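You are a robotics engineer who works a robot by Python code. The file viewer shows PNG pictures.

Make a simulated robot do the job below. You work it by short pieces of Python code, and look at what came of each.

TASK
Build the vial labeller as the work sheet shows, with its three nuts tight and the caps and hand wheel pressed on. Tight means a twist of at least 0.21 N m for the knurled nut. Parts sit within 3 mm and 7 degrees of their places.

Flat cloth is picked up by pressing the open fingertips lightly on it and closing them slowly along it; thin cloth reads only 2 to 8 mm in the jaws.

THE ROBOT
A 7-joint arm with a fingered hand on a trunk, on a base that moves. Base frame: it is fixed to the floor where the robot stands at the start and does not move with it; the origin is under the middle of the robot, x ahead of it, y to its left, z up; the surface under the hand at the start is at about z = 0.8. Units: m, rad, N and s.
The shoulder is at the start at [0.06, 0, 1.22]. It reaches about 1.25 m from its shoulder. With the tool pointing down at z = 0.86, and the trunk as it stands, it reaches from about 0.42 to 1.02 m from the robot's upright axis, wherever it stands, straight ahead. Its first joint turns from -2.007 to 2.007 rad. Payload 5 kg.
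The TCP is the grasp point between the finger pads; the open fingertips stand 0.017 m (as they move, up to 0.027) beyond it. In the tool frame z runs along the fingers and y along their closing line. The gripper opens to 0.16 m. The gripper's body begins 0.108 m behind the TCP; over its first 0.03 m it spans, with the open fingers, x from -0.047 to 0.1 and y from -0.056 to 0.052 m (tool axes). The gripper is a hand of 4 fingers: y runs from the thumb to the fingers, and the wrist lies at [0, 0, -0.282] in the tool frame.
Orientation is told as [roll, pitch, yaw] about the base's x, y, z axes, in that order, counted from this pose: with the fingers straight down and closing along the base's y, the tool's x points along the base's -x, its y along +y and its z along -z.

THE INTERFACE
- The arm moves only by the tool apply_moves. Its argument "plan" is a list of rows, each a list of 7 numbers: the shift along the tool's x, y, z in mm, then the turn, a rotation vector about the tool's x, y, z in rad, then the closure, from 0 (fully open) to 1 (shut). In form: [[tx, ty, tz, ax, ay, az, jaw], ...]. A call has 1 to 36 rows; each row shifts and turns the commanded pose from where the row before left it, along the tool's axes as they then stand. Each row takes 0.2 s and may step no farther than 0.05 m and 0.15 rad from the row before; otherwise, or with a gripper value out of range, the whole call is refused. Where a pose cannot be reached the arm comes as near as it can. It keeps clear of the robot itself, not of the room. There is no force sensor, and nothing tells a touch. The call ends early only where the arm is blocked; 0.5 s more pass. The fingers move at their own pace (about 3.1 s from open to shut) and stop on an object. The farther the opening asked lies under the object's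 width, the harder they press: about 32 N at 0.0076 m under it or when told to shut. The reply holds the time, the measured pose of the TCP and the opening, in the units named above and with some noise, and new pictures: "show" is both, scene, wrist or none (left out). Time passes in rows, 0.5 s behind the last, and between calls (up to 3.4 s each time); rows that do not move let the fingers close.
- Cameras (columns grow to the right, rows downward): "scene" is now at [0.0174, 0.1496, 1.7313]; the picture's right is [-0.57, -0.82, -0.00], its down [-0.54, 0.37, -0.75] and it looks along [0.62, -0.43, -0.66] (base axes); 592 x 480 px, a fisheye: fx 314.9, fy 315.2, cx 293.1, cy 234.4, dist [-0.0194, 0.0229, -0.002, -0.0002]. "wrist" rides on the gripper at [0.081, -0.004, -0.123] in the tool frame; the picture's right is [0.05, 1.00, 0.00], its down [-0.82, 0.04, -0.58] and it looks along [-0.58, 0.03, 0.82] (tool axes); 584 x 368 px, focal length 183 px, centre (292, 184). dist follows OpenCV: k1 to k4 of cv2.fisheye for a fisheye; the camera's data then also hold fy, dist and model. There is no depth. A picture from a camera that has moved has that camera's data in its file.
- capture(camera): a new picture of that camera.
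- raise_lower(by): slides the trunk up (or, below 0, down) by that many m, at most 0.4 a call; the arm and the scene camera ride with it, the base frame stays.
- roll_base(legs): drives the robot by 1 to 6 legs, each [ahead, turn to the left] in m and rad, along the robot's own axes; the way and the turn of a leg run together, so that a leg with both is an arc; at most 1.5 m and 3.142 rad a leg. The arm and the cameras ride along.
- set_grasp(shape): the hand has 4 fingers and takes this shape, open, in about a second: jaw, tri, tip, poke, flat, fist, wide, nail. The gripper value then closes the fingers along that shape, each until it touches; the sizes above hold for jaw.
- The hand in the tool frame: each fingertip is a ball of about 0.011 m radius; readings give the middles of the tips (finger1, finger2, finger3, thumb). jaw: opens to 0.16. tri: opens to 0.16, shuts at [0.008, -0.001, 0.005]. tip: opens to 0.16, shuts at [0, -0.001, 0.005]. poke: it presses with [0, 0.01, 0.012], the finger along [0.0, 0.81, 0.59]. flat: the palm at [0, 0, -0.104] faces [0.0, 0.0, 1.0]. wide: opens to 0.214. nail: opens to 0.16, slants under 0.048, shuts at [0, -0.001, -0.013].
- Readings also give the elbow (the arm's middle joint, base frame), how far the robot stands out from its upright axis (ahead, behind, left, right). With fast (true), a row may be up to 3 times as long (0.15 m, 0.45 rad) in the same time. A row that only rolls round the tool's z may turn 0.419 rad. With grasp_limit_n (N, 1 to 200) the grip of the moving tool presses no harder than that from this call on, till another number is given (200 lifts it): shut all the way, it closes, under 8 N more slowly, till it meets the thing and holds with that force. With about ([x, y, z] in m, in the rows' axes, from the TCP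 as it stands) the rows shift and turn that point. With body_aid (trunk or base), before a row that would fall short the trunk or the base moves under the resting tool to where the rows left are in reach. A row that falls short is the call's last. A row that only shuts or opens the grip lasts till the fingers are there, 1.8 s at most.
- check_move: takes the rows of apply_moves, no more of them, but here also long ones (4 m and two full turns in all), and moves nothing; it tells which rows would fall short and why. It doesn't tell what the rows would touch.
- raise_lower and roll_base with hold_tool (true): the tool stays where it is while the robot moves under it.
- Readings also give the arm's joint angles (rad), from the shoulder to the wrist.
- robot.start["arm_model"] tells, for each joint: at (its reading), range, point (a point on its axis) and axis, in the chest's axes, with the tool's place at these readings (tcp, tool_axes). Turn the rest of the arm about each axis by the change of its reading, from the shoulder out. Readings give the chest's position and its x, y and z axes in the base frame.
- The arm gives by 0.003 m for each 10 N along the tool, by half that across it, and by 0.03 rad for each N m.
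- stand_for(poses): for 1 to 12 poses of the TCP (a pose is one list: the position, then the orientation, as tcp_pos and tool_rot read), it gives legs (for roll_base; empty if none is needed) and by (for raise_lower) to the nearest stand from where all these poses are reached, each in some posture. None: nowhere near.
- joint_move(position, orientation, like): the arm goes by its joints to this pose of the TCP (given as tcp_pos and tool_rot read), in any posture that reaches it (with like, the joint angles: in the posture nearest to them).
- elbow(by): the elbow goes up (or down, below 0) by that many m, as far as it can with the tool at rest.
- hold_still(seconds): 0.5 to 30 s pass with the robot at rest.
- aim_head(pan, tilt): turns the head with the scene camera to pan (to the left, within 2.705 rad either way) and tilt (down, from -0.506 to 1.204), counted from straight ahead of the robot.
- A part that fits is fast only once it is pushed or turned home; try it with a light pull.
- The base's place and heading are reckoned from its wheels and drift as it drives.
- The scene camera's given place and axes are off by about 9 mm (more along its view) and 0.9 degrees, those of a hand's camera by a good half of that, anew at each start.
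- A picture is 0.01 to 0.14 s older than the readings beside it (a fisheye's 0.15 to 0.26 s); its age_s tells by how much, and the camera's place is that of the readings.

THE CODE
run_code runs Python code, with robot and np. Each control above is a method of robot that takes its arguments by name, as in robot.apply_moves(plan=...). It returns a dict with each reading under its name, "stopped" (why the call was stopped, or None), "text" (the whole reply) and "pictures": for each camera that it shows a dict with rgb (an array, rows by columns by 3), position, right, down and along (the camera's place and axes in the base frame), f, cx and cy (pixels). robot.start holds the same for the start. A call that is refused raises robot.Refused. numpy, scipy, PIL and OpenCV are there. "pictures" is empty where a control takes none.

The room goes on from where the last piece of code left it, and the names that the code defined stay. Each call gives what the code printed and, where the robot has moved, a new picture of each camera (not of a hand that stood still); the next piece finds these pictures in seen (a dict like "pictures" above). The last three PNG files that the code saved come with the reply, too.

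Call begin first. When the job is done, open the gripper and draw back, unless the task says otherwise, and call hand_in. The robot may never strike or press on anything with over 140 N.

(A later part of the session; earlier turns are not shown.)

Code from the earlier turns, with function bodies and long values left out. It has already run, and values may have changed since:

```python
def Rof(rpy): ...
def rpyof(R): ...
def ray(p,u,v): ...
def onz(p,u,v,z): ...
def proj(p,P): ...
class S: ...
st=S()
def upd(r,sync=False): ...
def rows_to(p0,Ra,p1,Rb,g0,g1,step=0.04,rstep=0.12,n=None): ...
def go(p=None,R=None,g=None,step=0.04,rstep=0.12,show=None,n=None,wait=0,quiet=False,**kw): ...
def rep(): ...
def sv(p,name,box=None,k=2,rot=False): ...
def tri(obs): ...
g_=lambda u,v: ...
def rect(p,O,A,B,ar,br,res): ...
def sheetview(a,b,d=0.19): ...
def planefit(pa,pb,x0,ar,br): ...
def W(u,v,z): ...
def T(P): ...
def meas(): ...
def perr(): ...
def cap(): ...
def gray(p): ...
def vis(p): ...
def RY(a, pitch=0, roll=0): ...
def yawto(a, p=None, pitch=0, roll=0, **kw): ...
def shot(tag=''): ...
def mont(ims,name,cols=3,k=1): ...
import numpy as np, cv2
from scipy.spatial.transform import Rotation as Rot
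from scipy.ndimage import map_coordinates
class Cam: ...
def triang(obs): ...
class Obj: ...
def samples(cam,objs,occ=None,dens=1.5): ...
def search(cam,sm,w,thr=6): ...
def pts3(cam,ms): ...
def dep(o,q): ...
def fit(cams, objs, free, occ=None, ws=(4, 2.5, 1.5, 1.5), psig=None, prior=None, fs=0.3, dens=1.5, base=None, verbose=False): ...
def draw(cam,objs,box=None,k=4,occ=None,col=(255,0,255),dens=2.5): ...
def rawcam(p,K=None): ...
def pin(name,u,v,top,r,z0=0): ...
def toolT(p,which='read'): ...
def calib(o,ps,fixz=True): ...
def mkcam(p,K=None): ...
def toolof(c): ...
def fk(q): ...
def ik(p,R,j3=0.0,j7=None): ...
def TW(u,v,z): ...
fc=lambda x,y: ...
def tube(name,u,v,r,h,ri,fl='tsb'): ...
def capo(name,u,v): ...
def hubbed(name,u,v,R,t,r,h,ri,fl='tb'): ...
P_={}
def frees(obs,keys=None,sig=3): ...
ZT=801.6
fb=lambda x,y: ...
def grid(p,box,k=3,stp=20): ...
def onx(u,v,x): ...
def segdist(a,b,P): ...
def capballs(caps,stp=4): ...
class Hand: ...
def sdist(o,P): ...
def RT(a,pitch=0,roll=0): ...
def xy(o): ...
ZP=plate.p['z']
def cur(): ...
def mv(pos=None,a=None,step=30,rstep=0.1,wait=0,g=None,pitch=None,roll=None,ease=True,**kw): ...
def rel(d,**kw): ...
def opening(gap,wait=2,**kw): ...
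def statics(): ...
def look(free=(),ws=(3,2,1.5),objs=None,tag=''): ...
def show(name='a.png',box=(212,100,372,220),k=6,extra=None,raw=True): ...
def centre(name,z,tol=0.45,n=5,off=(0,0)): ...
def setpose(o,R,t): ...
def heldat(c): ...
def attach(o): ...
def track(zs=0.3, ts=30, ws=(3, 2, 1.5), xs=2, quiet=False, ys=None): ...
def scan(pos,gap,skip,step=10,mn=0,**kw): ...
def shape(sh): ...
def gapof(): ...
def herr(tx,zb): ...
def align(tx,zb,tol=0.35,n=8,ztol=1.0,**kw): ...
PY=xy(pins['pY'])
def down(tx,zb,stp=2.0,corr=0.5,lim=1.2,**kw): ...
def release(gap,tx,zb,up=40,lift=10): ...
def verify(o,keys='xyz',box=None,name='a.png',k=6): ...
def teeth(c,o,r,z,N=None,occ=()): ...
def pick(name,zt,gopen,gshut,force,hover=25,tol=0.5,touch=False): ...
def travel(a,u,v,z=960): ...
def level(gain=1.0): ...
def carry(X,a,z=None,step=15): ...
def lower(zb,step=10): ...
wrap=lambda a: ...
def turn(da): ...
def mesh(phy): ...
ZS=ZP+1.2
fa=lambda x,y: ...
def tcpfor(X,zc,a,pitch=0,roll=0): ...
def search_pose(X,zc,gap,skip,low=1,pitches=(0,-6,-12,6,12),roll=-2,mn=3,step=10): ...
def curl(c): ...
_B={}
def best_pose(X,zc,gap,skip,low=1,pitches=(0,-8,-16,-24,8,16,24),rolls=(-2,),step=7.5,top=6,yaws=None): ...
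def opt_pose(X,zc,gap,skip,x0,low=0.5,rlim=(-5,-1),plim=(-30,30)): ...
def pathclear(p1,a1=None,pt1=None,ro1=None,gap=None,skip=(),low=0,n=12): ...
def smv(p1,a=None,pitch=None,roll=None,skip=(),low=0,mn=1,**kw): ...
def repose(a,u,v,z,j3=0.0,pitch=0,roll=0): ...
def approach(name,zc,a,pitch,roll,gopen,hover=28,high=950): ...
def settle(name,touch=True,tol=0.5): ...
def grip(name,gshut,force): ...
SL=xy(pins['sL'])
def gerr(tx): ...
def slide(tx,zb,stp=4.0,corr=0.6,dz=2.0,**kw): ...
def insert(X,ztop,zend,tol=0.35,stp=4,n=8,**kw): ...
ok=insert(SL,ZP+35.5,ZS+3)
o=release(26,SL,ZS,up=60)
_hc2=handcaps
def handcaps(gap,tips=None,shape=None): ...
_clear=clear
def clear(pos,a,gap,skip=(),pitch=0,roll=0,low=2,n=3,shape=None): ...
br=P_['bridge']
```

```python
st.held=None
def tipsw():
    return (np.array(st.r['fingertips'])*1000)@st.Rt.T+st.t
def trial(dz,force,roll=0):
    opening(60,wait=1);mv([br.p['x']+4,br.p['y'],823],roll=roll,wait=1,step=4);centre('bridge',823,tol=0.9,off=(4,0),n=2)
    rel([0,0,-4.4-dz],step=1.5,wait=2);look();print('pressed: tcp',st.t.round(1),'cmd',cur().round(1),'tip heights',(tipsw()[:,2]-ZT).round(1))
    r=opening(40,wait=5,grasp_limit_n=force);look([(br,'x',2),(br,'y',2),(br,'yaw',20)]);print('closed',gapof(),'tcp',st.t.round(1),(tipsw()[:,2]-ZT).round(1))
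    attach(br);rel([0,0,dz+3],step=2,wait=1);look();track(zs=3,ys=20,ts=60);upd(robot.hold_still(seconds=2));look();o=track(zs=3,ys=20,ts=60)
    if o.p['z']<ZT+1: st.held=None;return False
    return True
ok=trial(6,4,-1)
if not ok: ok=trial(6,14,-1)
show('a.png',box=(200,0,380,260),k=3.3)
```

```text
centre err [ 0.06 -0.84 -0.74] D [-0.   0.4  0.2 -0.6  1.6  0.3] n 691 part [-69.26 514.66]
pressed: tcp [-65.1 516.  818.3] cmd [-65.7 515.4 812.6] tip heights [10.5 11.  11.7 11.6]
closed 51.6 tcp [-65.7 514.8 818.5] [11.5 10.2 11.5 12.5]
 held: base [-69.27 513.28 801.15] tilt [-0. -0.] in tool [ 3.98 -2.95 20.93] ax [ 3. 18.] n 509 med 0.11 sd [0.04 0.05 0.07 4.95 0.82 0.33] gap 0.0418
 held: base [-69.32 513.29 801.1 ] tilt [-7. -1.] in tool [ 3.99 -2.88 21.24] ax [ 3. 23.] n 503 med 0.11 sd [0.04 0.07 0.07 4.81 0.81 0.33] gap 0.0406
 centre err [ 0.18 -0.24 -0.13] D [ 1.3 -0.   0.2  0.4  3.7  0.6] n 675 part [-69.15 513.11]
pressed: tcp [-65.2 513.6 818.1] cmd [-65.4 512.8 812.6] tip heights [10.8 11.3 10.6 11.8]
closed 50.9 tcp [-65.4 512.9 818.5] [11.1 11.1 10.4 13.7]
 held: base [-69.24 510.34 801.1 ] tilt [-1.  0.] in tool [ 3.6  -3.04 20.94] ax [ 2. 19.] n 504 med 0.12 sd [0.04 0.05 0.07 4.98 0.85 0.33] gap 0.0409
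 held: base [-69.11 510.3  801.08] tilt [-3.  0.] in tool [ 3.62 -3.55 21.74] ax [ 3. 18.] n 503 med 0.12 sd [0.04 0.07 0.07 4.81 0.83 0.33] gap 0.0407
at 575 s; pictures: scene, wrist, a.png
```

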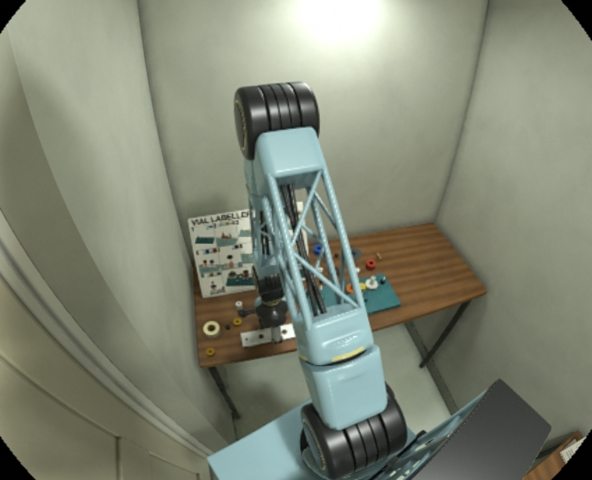

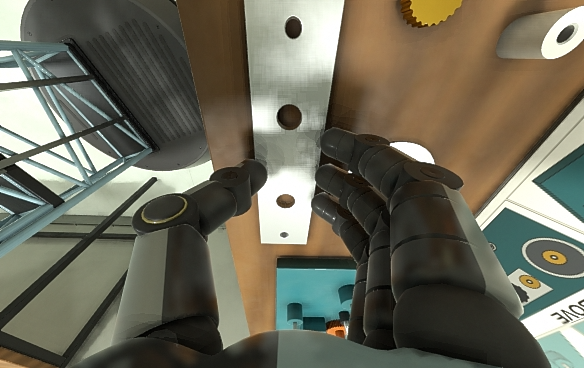

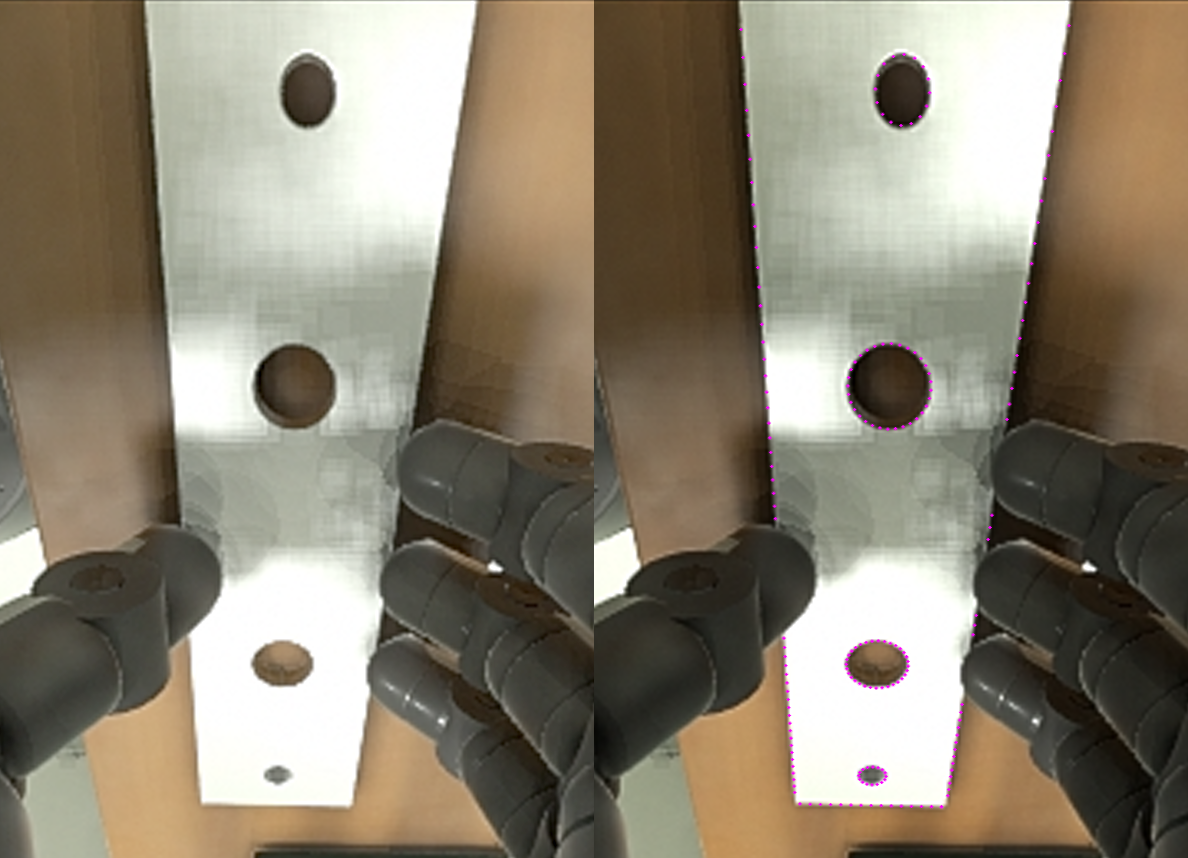

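```python
opening(60,wait=1,grasp_limit_n=5);mv([br.p['x']+4,br.p['y'],822],roll=0,wait=1,step=4);centre('bridge',822,tol=0.9,off=(4,0),n=2)
rel([0,0,-3],step=1.5,wait=1);opening(52,wait=2)
y0=br.p['y']
for k in range(2):
    dv=(466.5-br.p['y'])/(2-k);rel([0,dv,0],step=3,wait=2);br.p['y']+=dv
    look([(br,'x',3),(br,'y',3),(br,'yaw',30)],ws=(5,3,2,1.5));print(xy(br),br.p['yaw'],st.t,gapof())
show('a.png',box=(180,0,400,260),k=3)
```

```text
centre err [-0.09 -0.58  0.61] D [ 1.2  0.8 -0.1 -0.4  0.6 -0.6] n 646 part [-69.37 510.07]
[-69.2893 489.1776] -3.8602048897839962 [-64.526  488.8572 818.868 ] 52.2
[-68.8093 467.9206] 1.4181486945385116 [-64.4627 467.2489 819.5449] 52.2
at 584 s; pictures: scene, wrist, a.png
```

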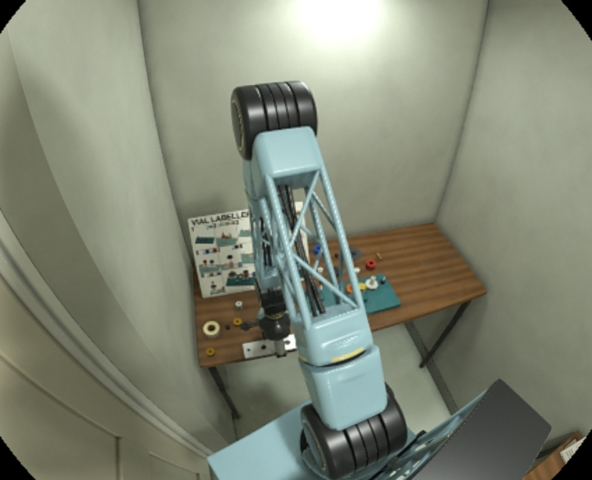

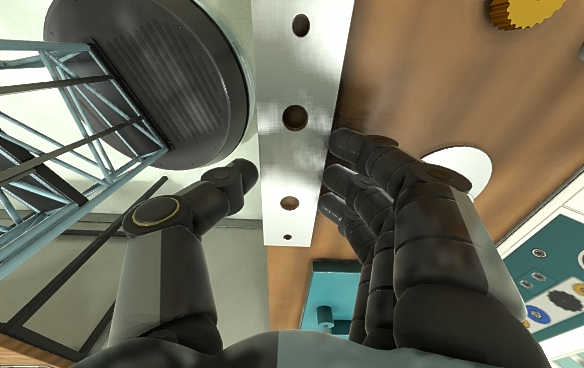

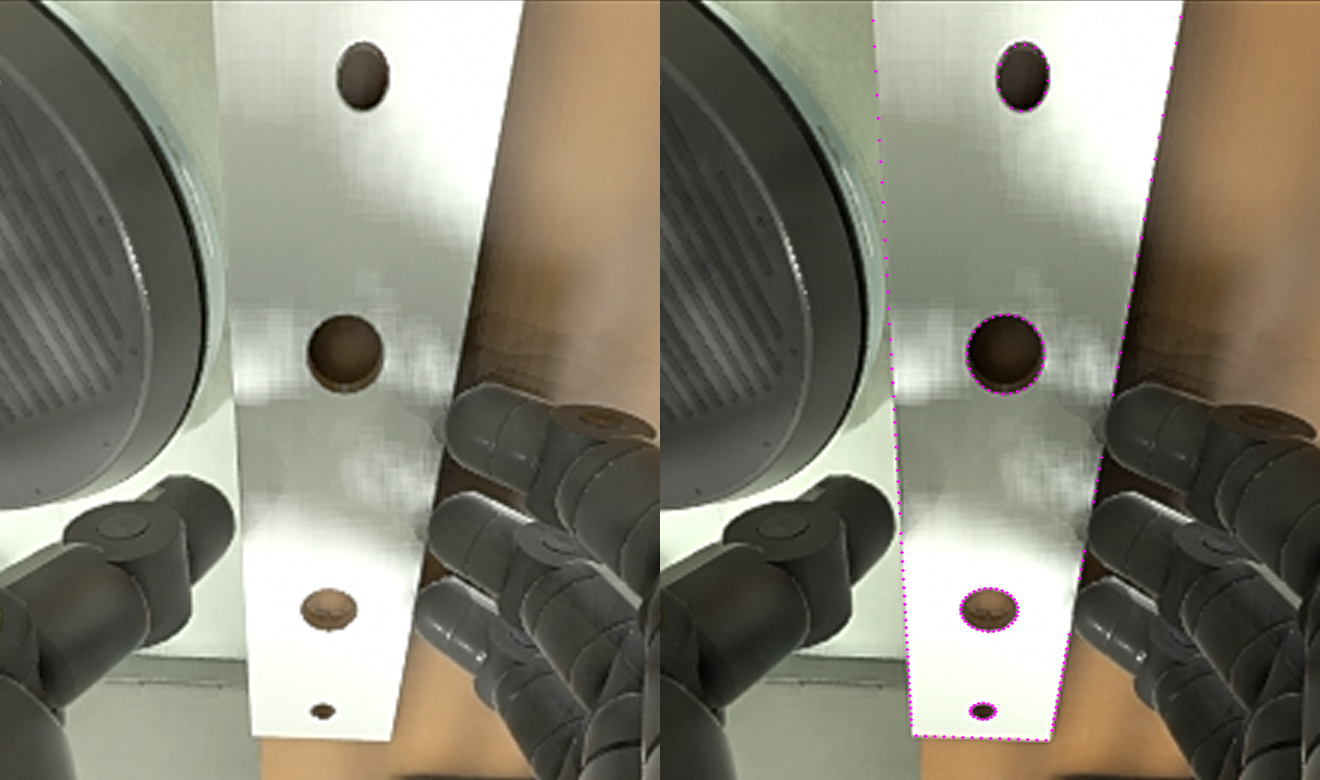

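```python
rel([0,-3,0],step=2,wait=2);br.p['y']-=3;look([(br,'x',3),(br,'y',3),(br,'yaw',30)]);print(xy(br))
def trial2(roll,force,off=7):
    opening(62,wait=1,grasp_limit_n=force)
    R=RT(-90,0,roll);tg=np.array([br.p['x']+off,br.p['y']+27+9.3,ZT+11])-R@np.array([0,36.8,6]);print('thumb at',(tg+R@[0,-38.2,4]).round(1))
    mv(cur()+[0,0,5],step=3);mv(tg+[0,0,3],roll=roll,step=3,rstep=0.04,wait=2)
    for i in range(3):
        look([(br,'x',2),(br,'y',2),(br,'yaw',20)]);e=tg+[0,0,2]-st.t
        if np.abs(e).max()<0.6: break
        rel(e,wait=2)
    rel([0,0,-2.3],wait=2);look();print('tcp',st.t.round(1),tg.round(1),'tip heights',(tipsw()[:,2]-ZT).round(1))
    r=opening(40,wait=5);look([(br,'x',2),(br,'y',2),(br,'yaw',20)]);print('closed',gapof(),'tcp',st.t.round(1),(tipsw()[:,2]-ZT).round(1))
    attach(br);track(zs=1,ys=20,ts=60);rel([0,0,3],step=1.5,wait=1)
    for i in range(4):
        look();o=track(zs=3,ys=20,ts=60);upd(robot.hold_still(seconds=2))
trial2(-10.5,12)
show('a.png',box=(180,0,400,260),k=3)
```

```text
[-68.6482 464.4517]
thumb at [-61.6 426.6 800.9]
tcp [-61.3 463.4 811.3] [-61.6 463.5 811.8] tip heights [11.3 11.7 11.7 -2.7]
closed 48.9 tcp [-61.4 463.9 812.1] [11.7 11.5 10.6 -0.1]
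 held: base [-69.06 465.6  801.46] tilt [ 2. -2.] in tool [ 7.65 -0.33 10.77] ax [ -2. 187.] n 541 med 0.16 sd [0.04 0.03 0.08 3.48 0.87 0.39] gap 0.0489
 held: base [-68.97 467.19 803.85] tilt [-86.  -1.] in tool [ 7.9   0.66 12.8 ] ax [ -5. 273.] n 543 med 0.16 sd [0.04 0.03 0.08 2.91 0.9  0.45] gap 0.0468
 held: base [-69.05 467.82 805.14] tilt [-124.    1.] in tool [ 7.91  1.78 13.17] ax [ -5. 310.] n 538 med 0.18 sd [0.04 0.03 0.08 2.74 0.91 0.5 ] gap 0.0437
 held: base [-68.94 468.06 804.75] tilt [-129.   -2.] in tool [ 7.8   1.89 13.57] ax [ -2. 315.] n 536 med 0.16 sd [0.05 0.03 0.09 2.91 0.94 0.43] gap 0.0437
 held: base [-68.89 468.05 804.71] tilt [-127.   -3.] in tool [ 7.74  1.9  13.65] ax [ -1. 314.] n 536 med 0.15 sd [0.05 0.03 0.09 2.91 0.94 0.43] gap 0.0437
at 602 s; pictures: scene, wrist, a.png
```

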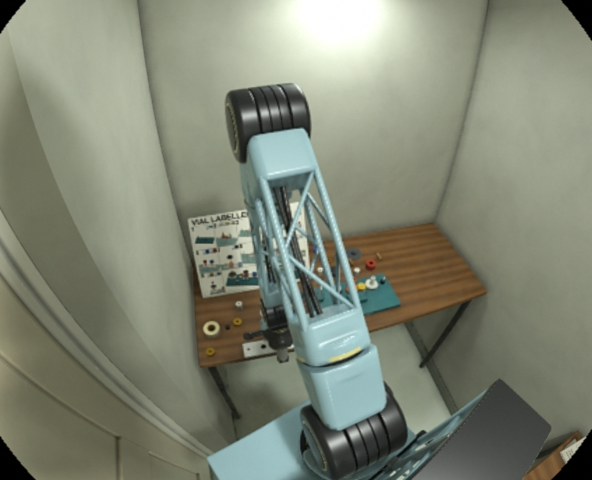

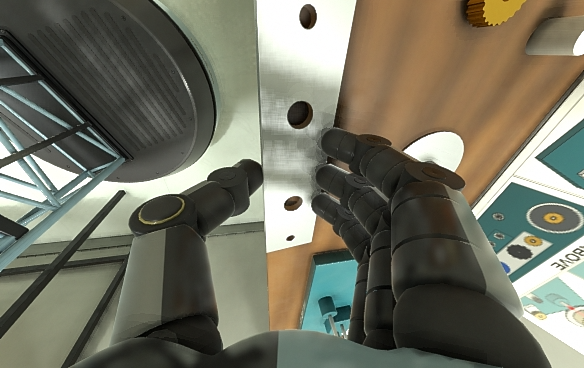

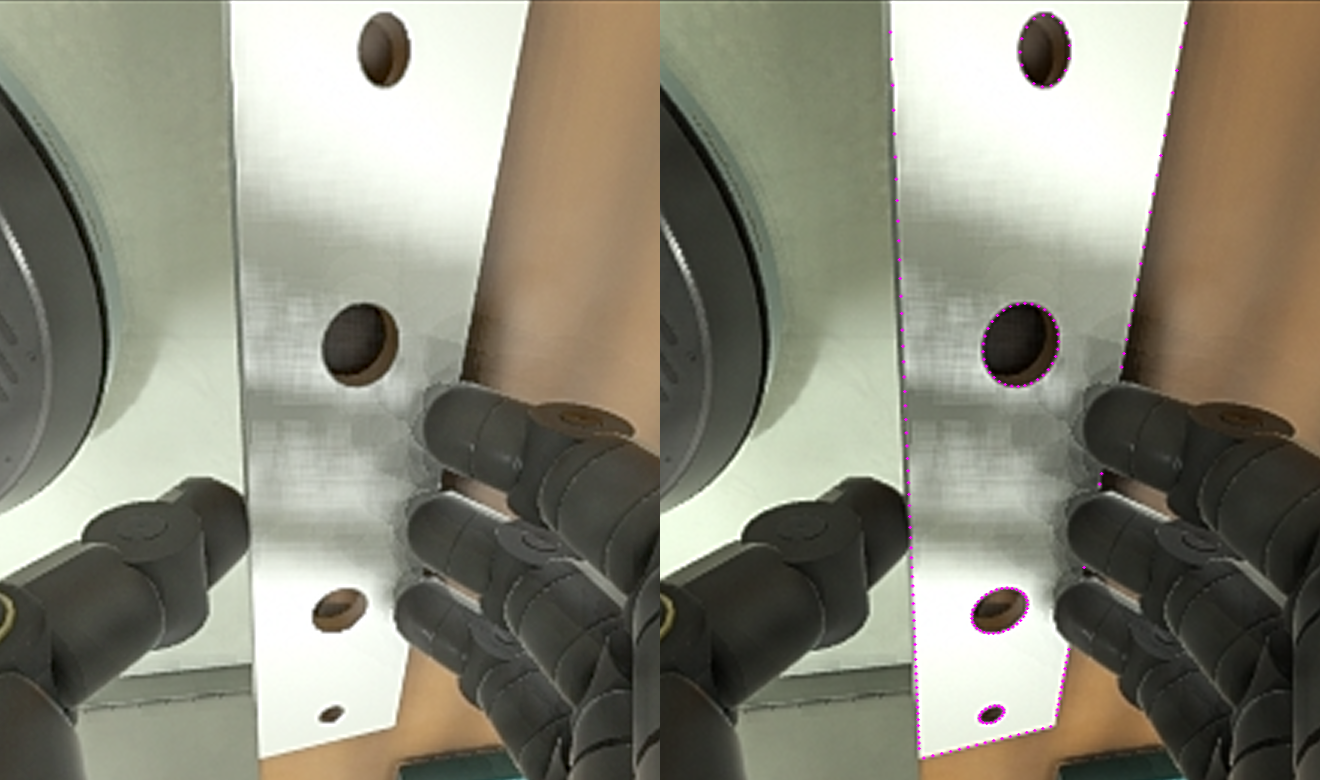

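```python
rel([0,0,-3],step=1,wait=1)
for gp in (46,49,52,56,62): opening(gp,wait=0)
st.held=None;rel([0,0,14],step=4);mv(roll=0,wait=2,rstep=0.05);look([(br,'x',3),(br,'y',3),(br,'yaw',30)],ws=(5,3,2,1.5));print(xy(br),br.p['yaw'],st.r['joint angles'])
for u in(-130,-70,-10):
    for a in(-180,0): 
        q,c=ik(TW(u,400,808),RY(a));print(u,a,q.round(2),c)
c=st.c
show('a.png',box=(180,0,400,300),k=2.5)
```

```text
[-68.8838 465.5332] -1.8014419338073562 [0.264, 0.717, 0.003, 2.414, 0.017, 0.012, 0.08]
-130 -180 [ 0.06  0.76 -0.    2.51 -0.   -0.12  1.88] 2.8049271007855054e-28
-130 0 [ 0.06  0.76 -0.    2.51 -0.   -0.12 -1.27] 3.1521365295766526e-26
-70 -180 [ 0.22  0.76  0.    2.54 -0.   -0.15  1.71] 5.985702409015435e-28
-70 0 [ 0.22  0.76 -0.    2.54 -0.   -0.15 -1.43] 6.860183499973954e-28
-10 -180 [ 0.4   0.76  0.    2.54 -0.   -0.16  1.54] 5.195994463840351e-26
-10 0 [ 0.4   0.76  0.    2.54 -0.   -0.16 -1.61] 4.4245710554592604e-27
at 610 s; pictures: scene, wrist, a.png
```

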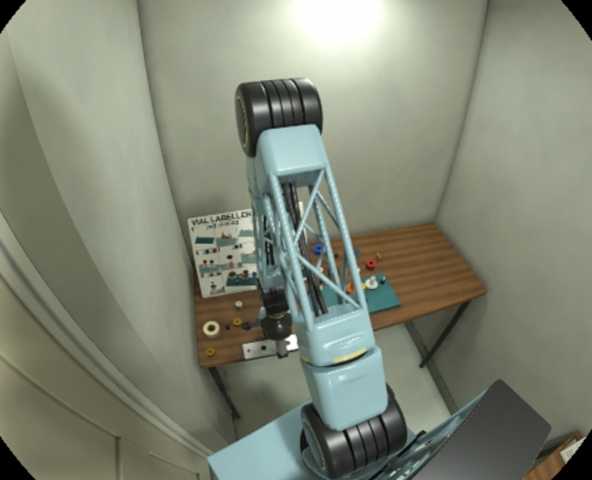

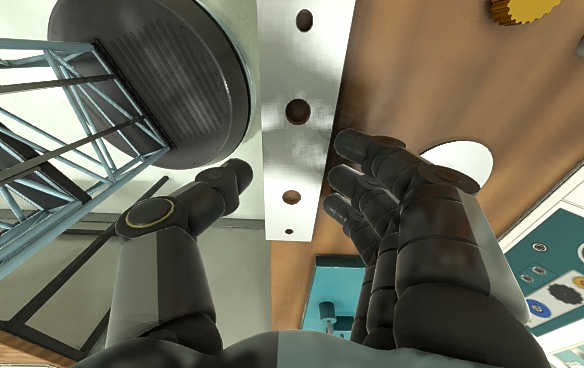

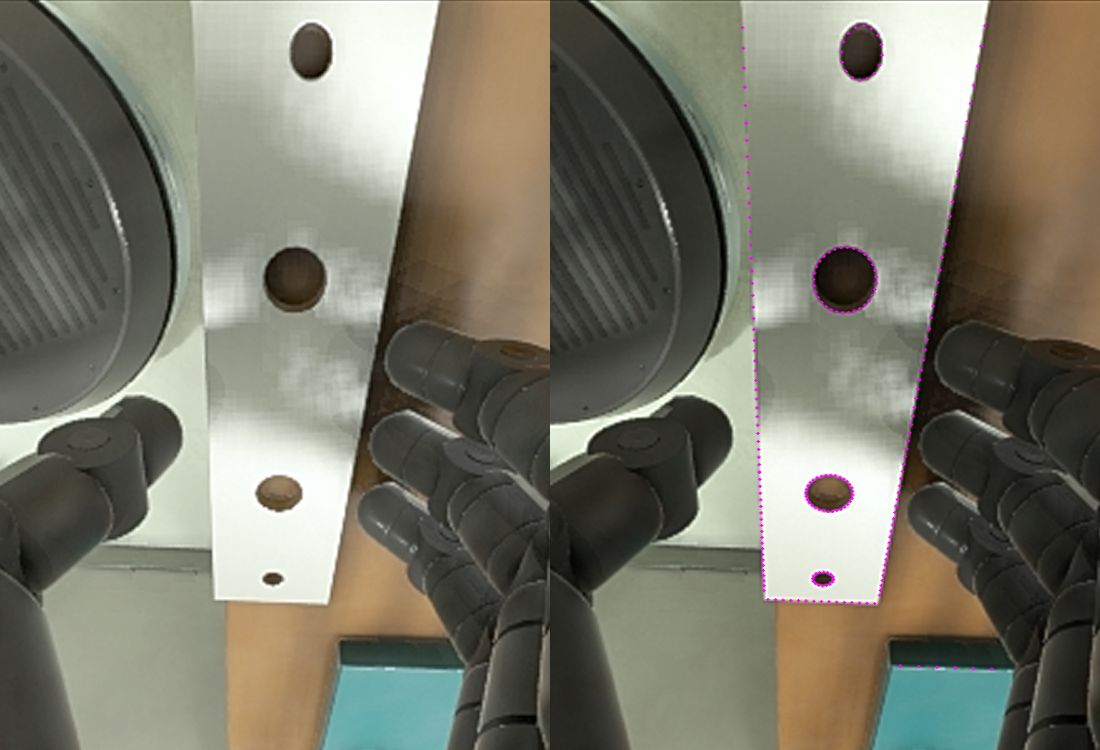

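```python
def fitbr(ws=(5,3,2,1.5)): look([(br,'x',4),(br,'y',4),(br,'yaw',60)],ws=ws);print(' bridge',xy(br).round(1),round(np.degrees(br.p['yaw']/1000),1),'tool',st.t.round(1),st.yaw,'gap',gapof(),'med',round(st.fit['med'],2),st.r['joint angles'][4:])
mv([*xy(br),824],step=4,wait=1);centre('bridge',824,tol=0.8,n=2);rel([0,0,819.3-st.t[2]],step=2,wait=1);opening(50.5,wait=2,grasp_limit_n=3);fitbr()
for tgt in ([-92,468],[-115,468]):
    d=np.array(tgt)-xy(br);rel([*d,819.3-st.t[2]],step=3,wait=2);br.p['x']+=d[0];br.p['y']+=d[1];fitbr()
for k in range(3):
    d=np.clip(np.array([-115,468])-xy(br),-3,3);mv(cur()+[*d,819.3-st.t[2]],a=st.yaw-15,rstep=0.04,wait=2);br.p['yaw']-=np.radians(15)*1000;br.p['x']+=d[0];br.p['y']+=d[1];fitbr()
show('a.png',box=(180,0,400,300),k=2.5)
```

```text
centre err [-0.45 -1.27  0.19] D [ 0.1  0.3  0.6  1.6 -0.7  1.2] n 519 part [-69.   465.35]
 centre err [-0.04 -0.27  0.47] D [ 0.3  0.3  1.2  1.6 -1.6  0.7] n 520 part [-69.08 465.32]
 bridge [-68.8 465.5] -0.0 tool [-68.8 466.  820.1] -90 gap 50.5 med 0.16 [0.026, 0.009, 0.089]
 bridge [-89.5 464.8] -0.2 tool [-91.5 466.2 820. ] -90 gap 50.9 med 0.18 [0.052, 0.016, 0.115]
 bridge [-116.1  469.7] -1.7 tool [-116.9  471.2  818.6] -90 gap 50.6 med 0.32 [0.082, 0.028, 0.145]
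 bridge [-110.8  468.3] -15.1 tool [-115.5  469.6  819. ] -105 gap 52.1 med 0.44 [0.211, 0.031, 0.278]
 bridge [-113.9  468.8] -30.7 tool [-118.7  469.3  819.1] -120 gap 50.2 med 0.74 [0.346, 0.042, 0.415]
 bridge [-115.8  468.3] -44.1 tool [-119.4  468.   820.6] -135 gap 50.3 med 0.33 [0.476, 0.038, 0.546]
at 627 s; pictures: scene, wrist, a.png
```

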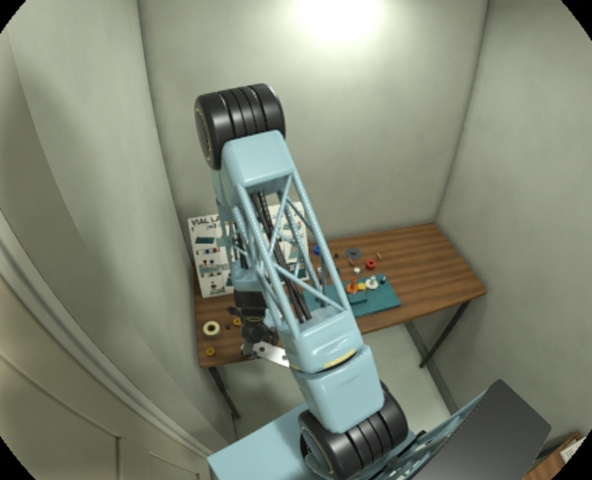

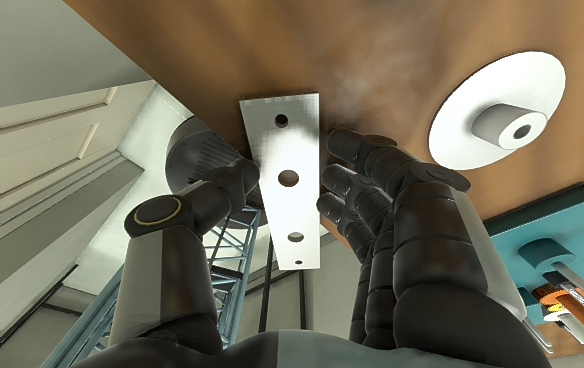

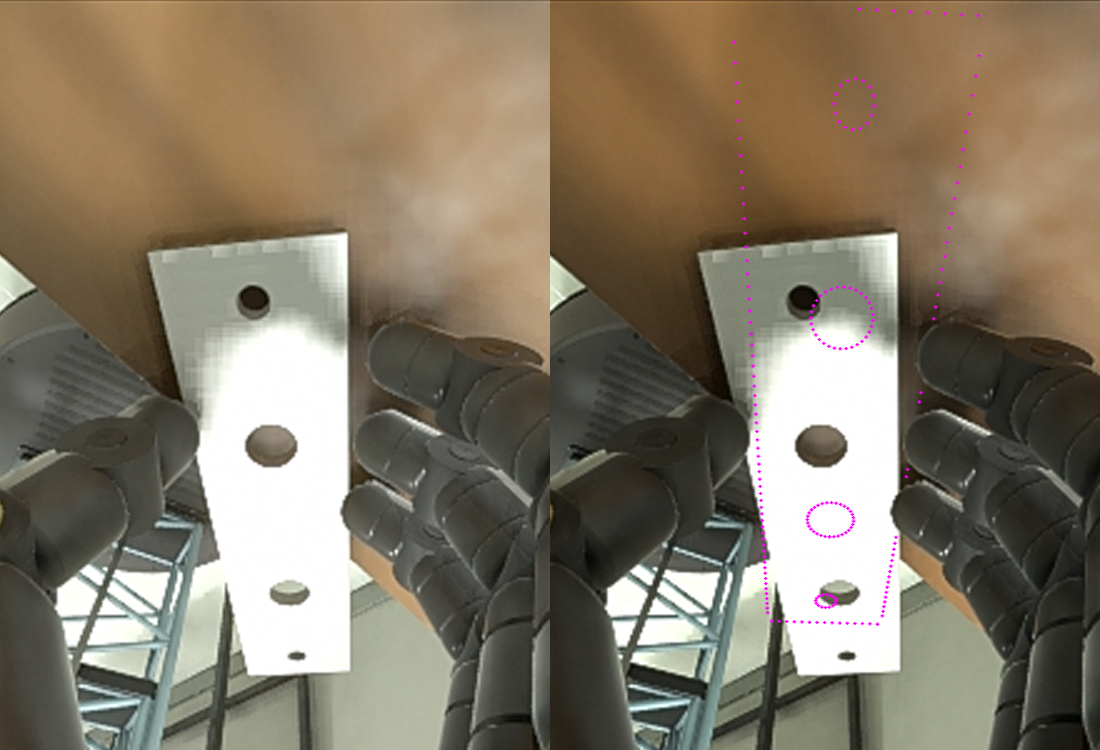

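```python
c=st.c;H=[c.onz(*q,ZT+6.3) for q in((281.3,120.3),(288.3,178),(295.3,236.7),(298.5,262))];print(np.round(H,1))
d=H[3]-H[0];br.p.update(x=(H[1][0]+H[2][0])/2,y=(H[1][1]+H[2][1])/2,yaw=np.arctan2(d[1],d[0])*1000)
f=fit([c],[br],[(br,'x',5),(br,'y',5),(br,'yaw',60),(br,'z',3),(br,'tx',60),(br,'ty',60)],occ=[br,st.hand],ws=(6,4,2,1.5));print(br.p,f['med'],f['n'])
print('table edge',[c.onz(*q,ZT).round(1) for q in((100,25),(150,76),(200,122),(345,250))]);print(tipsw().round(1))
show('a.png',box=(180,60,400,300),k=3)
```

```text
[[-155.4  491.2  807.9]
 [-115.1  461.4  807.9]
 [ -51.1  413.9  807.9]
 [ -10.5  384.   807.9]]
{'x': -83.18111752007974, 'y': 437.4964181559465, 'z': 801.728828220084, 'tx': -2.24153450285489, 'ty': 3.9476808471471627, 'yaw': -636.4905327841007, 'L': 106.06366131230097, 'w': 26.99974574928636, 'h': 6.607614811725164, 'r1': 4.677003973048116, 'r2': 9.14965957162416} 0.13009212563227254 319
table edge [array([-264.7,  448.3,  801.6]), array([-233.6,  444.4,  801.6]), array([-194.6,  442.6,  801.6]), array([ 16. , 438.8, 801.6])]
[[-116.   514.3  814.5]
 [ -94.2  493.7  814.6]
 [ -73.3  471.7  815.2]
 [-146.7  441.6  817. ]]
at 627 s; pictures: a.png
```

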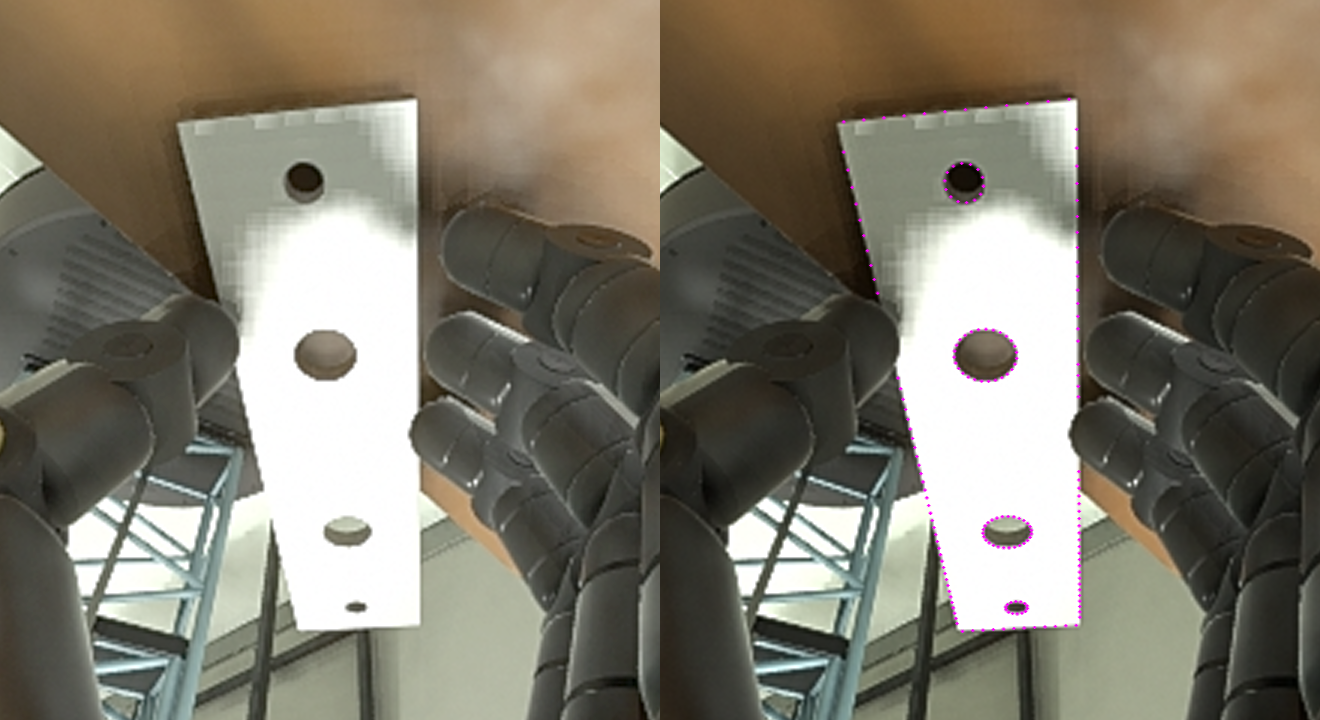

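```python
br.p.update(z=ZT,tx=0,ty=0)
rel([0,0,-1.2],wait=0)
mv(cur()+[0,0,-0.8],a=-128,rstep=0.03,g=1-44/160,wait=3,grasp_limit_n=3,ease=False);fitbr(ws=(8,5,3,2,1.5))
print(tipsw().round(1))
show('a.png',box=(180,60,400,300),k=3)
```

```text
bridge [-82.7 437.6] -36.7 tool [-120.8  467.8  819.2] -128 gap 48.2 med 0.19 [0.422, 0.035, 0.487]
[[-123.4  513.   813.2]
 [ -98.6  495.1  813.8]
 [ -74.7  476.9  812.7]
 [-143.2  438.2  815.3]]
at 629 s; pictures: scene, wrist, a.png
```

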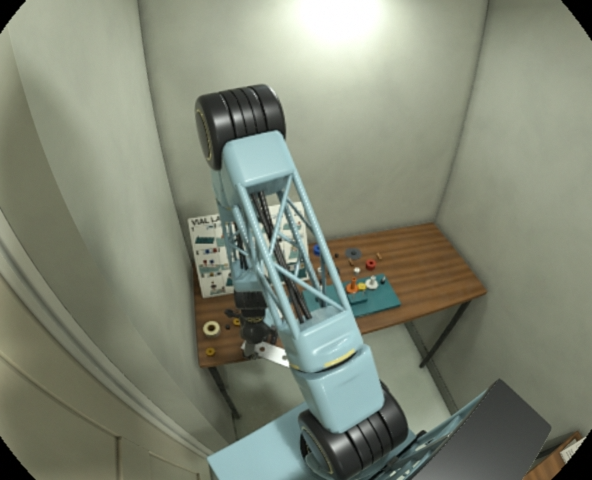

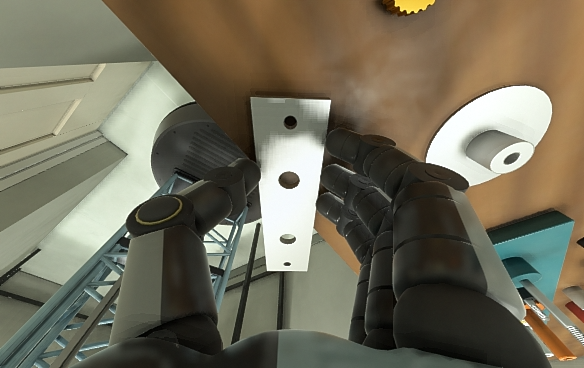

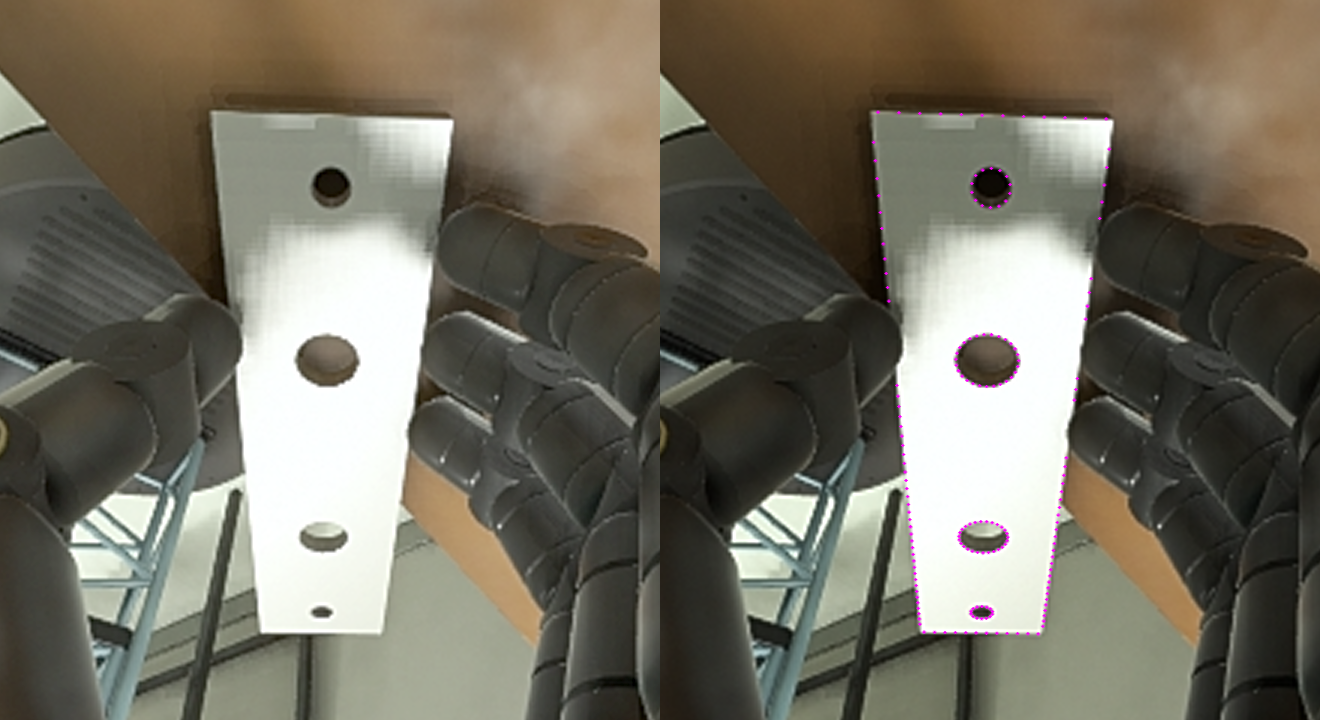

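```python
def coarse(o,c,occ,ds=np.arange(-12,13,2.),dn=np.arange(-6,7,2.),dy=np.arange(-6,7,1.5)):
    im=cv2.GaussianBlur(c.rgb.astype(np.float32),(0,0),1.5);gx=cv2.Sobel(im,cv2.CV_32F,1,0);gy=cv2.Sobel(im,cv2.CV_32F,0,1);G=np.sqrt(np.sqrt((gx**2+gy**2).sum(2)))
    sm=samples(c,[o],occ,2.0);P=np.vstack([o.pts(c.C,e['key'],e['t'])[0] for e in sm]);w=np.concatenate([np.full(len(e['t']),3. if e['key'][1]=='h' else 1.) for e in sm]);R,t=o.pose();Q=(P-t)@R;best=(-1,)
    for a in dy:
        Ra=R@Rot.from_euler('z',a,degrees=True).as_matrix();Pa=Q@Ra.T+t
        for s_ in ds:
            for n_ in dn:
                d=R@[s_,n_,0];uv=c.proj(Pa+d);sc=(map_coordinates(G,[uv[:,1],uv[:,0]],order=1)*w).sum()
                if sc>best[0]: best=(sc,a,d)
    o.p['yaw']+=np.radians(best[1])*1000;o.p['x']+=best[2][0];o.p['y']+=best[2][1]
def fitbr():
    look(objs=[o for o in statics() if o is not br]);coarse(br,st.c,[st.hand])
    f=fit([st.c],[br],[(br,'x',4),(br,'y',4),(br,'yaw',60)],occ=[br,st.hand],ws=(3,2,1.5))
    print(' bridge',xy(br).round(1),round(np.degrees(br.p['yaw']/1000),1),'tool',st.t.round(1),round(st.yaw,1),'in tool',(st.Rt.T@(br.pose()[1]-st.t)).round(1),'gap',gapof(),'med',round(f['med'],2),f['n']);return f['med']
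for k in range(5):
    rel([3,4.5,0],step=2,wait=1);br.p['x']+=2.4;br.p['y']+=3.6
    if fitbr()>0.3: break
show('a.png',box=(180,60,400,300),k=3)
```

```text
bridge [-80.7 440.4] -38.3 tool [-118.   472.2  818.2] -128 in tool [-48.9  -1.9  16.7] gap 48.0 med 0.16 318
 bridge [-78.  444.1] -38.5 tool [-115.2  476.1  818.2] -128 in tool [-49.   -2.2  16.6] gap 48.0 med 0.18 318
 bridge [-74.4 448.5] -38.8 tool [-111.4  480.6  818.1] -128 in tool [-48.9  -2.5  16.5] gap 48.0 med 0.2 319
 bridge [-71.4 452. ] -39.1 tool [-108.3  484.3  818.1] -128 in tool [-49.   -2.7  16.5] gap 48.4 med 0.17 320
 bridge [-67.8 456.4] -38.9 tool [-105.3  489.   818.9] -128 in tool [-49.5  -2.6  17.4] gap 49.3 med 0.14 320
at 636 s; pictures: scene, wrist, a.png
```

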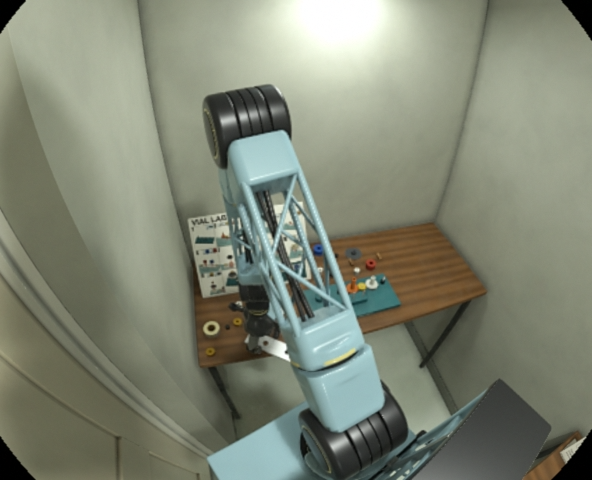

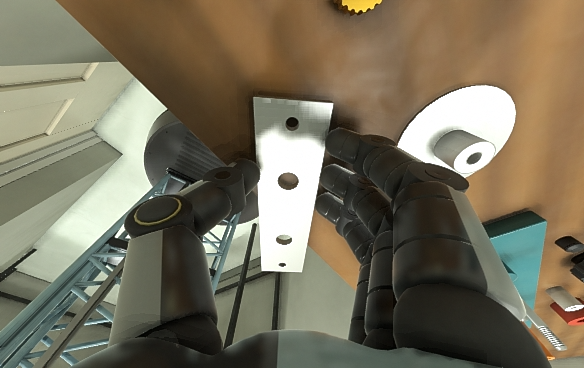

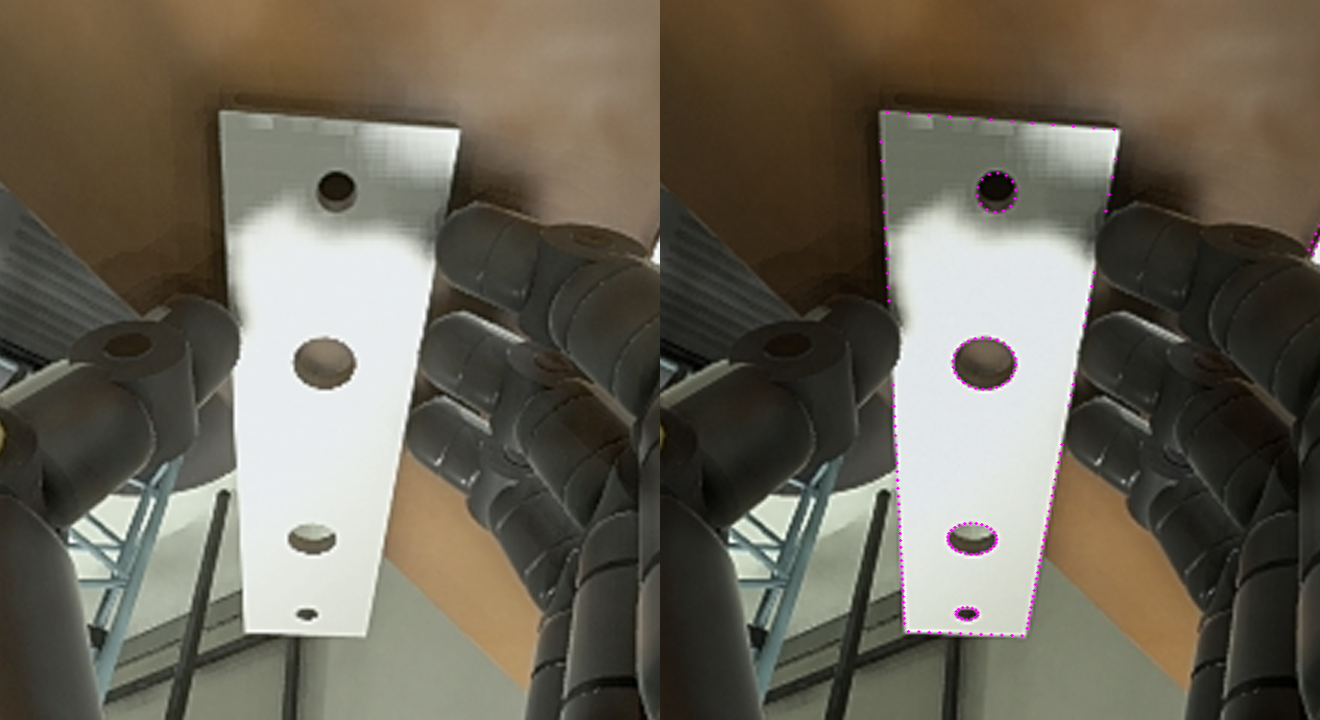

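```python
for k in range(10):
    th=np.degrees(br.p['yaw']/1000);da=max(-7,-90-th)
    if abs(da)<0.8: break
    C=xy(br);tgt=np.array([np.interp(th,[-90,-50],[-88,-68]),457]);d=np.clip(tgt-C,-3,3)
    Rz=Rot.from_euler('z',da,degrees=True).as_matrix()[:2,:2];p=cur();p[:2]=C+d+Rz@(p[:2]-C)
    mv(p,a=st.yaw+da,step=3,rstep=0.045,wait=1);br.p['yaw']+=np.radians(da)*1000;br.p['x']+=d[0];br.p['y']+=d[1]
    if fitbr()>0.3 or br.p['y']<450: break
show('a.png',box=(180,60,400,300),k=3)
```

```text
bridge [-66.5 459.6] -44.3 tool [-100.8  494.9  818.8] -135 in tool [-49.3  -0.7  17. ] gap 49.2 med 0.13 319
 bridge [-66.6 459.9] -48.4 tool [-97.9 496.8 818.5] -142 in tool [-48.3   1.8  16.9] gap 49.5 med 0.17 321
 bridge [-67.1 457.8] -54.6 tool [-94.4 497.9 818.5] -149 in tool [-48.4   2.3  17.1] gap 49.3 med 0.13 322
 bridge [-69.6 456.3] -61.2 tool [-92.4 499.3 818.6] -156 in tool [-48.6   2.8  17. ] gap 49.3 med 0.17 321
 bridge [-73.1 456.7] -68.6 tool [-90.2 502.6 818.5] -163 in tool [-49.    2.7  16.9] gap 49.3 med 0.23 322
 bridge [-75.5 457.6] -75.5 tool [-86.9 505.5 818.6] -170 in tool [-49.1   2.6  17.1] gap 49.6 med 0.19 319
 bridge [-78.5 457.3] -82.4 tool [-84.3 506.1 819. ] -177 in tool [-49.1   3.   17.4] gap 49.5 med 0.17 318
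 bridge [-82.2 456.4] -89.7 tool [-81.5 505.5 818.9] -184 in tool [-49.    2.6  17.3] gap 49.4 med 0.15 319
at 647 s; pictures: scene, wrist, a.png
```

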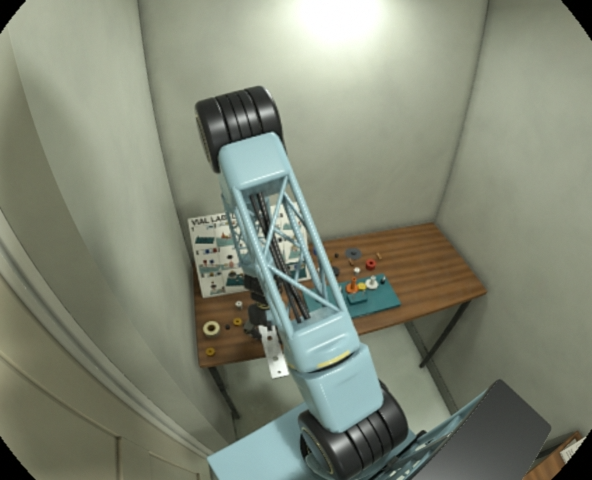

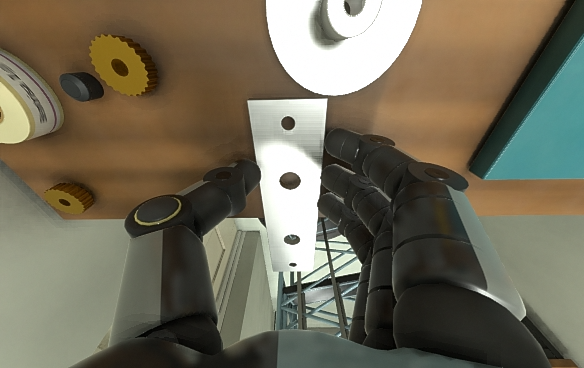

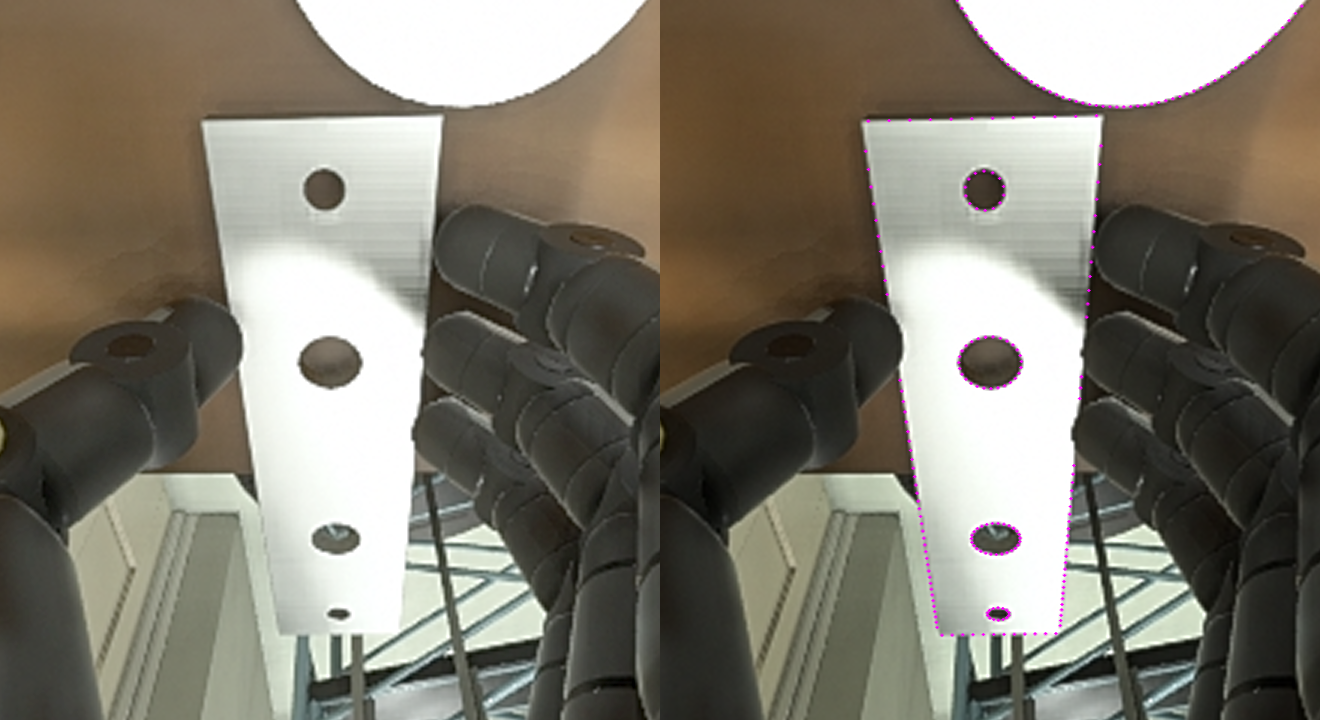

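```python
opening(66,wait=1);rel([0,0,20],step=5,wait=1);fitbr()
c=st.c
g_=cv2.cvtColor(c.rgb,cv2.COLOR_RGB2GRAY).astype(float)
for u in(230,240,):
    pass
edge=Obj('tab',[('box',-327,700,'y0',911,-20,0,'t')],z=ZT,y0=443.)
f=fit([c],[edge],[(edge,'y0',5)],occ=[br,st.hand],ws=(3,2));print('edge',edge.p['y0'],f['n'],f['med'])
a=np.degrees(br.p['yaw']/1000)-90;Rb,tb=br.pose()
GP=tb+Rb@[56.5,0,3.1];tg=GP-RT(a,-1.5,-1.5)@[0,-0.7,5];print(a,tg)
print(robot.check_move(plan=rows_to(st.p,st.R,TW(*tg),RY(a,-1.5,-1.5),st.g,st.g))['text'])
mv(tg+[0,0,28],a=a,pitch=-1.5,roll=-1.5,step=10,wait=2);fitbr();print(st.r['joint angles'])
show('a.png',box=(180,0,400,260),k=3)
```

```text
bridge [-82.2 456.5] -89.7 tool [-81.7 505.1 837.1] -184 in tool [-48.6   3.   35.4] gap 66.10000000000001 med 0.14 323
edge 444.70676408772016 33 0.38961848595093523
-179.68127483031358 [-81.3008 400.1322 809.7149]
every row is in reach
fingertips at the last pose, as now bent (base frame): [[0.416, -0.117, 0.803], [0.388, -0.107, 0.804], [0.36, -0.095, 0.805], [0.419, -0.023, 0.804]]
 bridge [-83.  456.6] -89.6 tool [-80.8 400.1 837.4] -179.7 in tool [57.3 -2.7 34.3] gap 66.19999999999999 med 0.15 308
[0.216, 0.677, 0.042, 2.534, 0.838, -0.058, 0.909]
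at 654 s; pictures: scene, wrist, a.png
```

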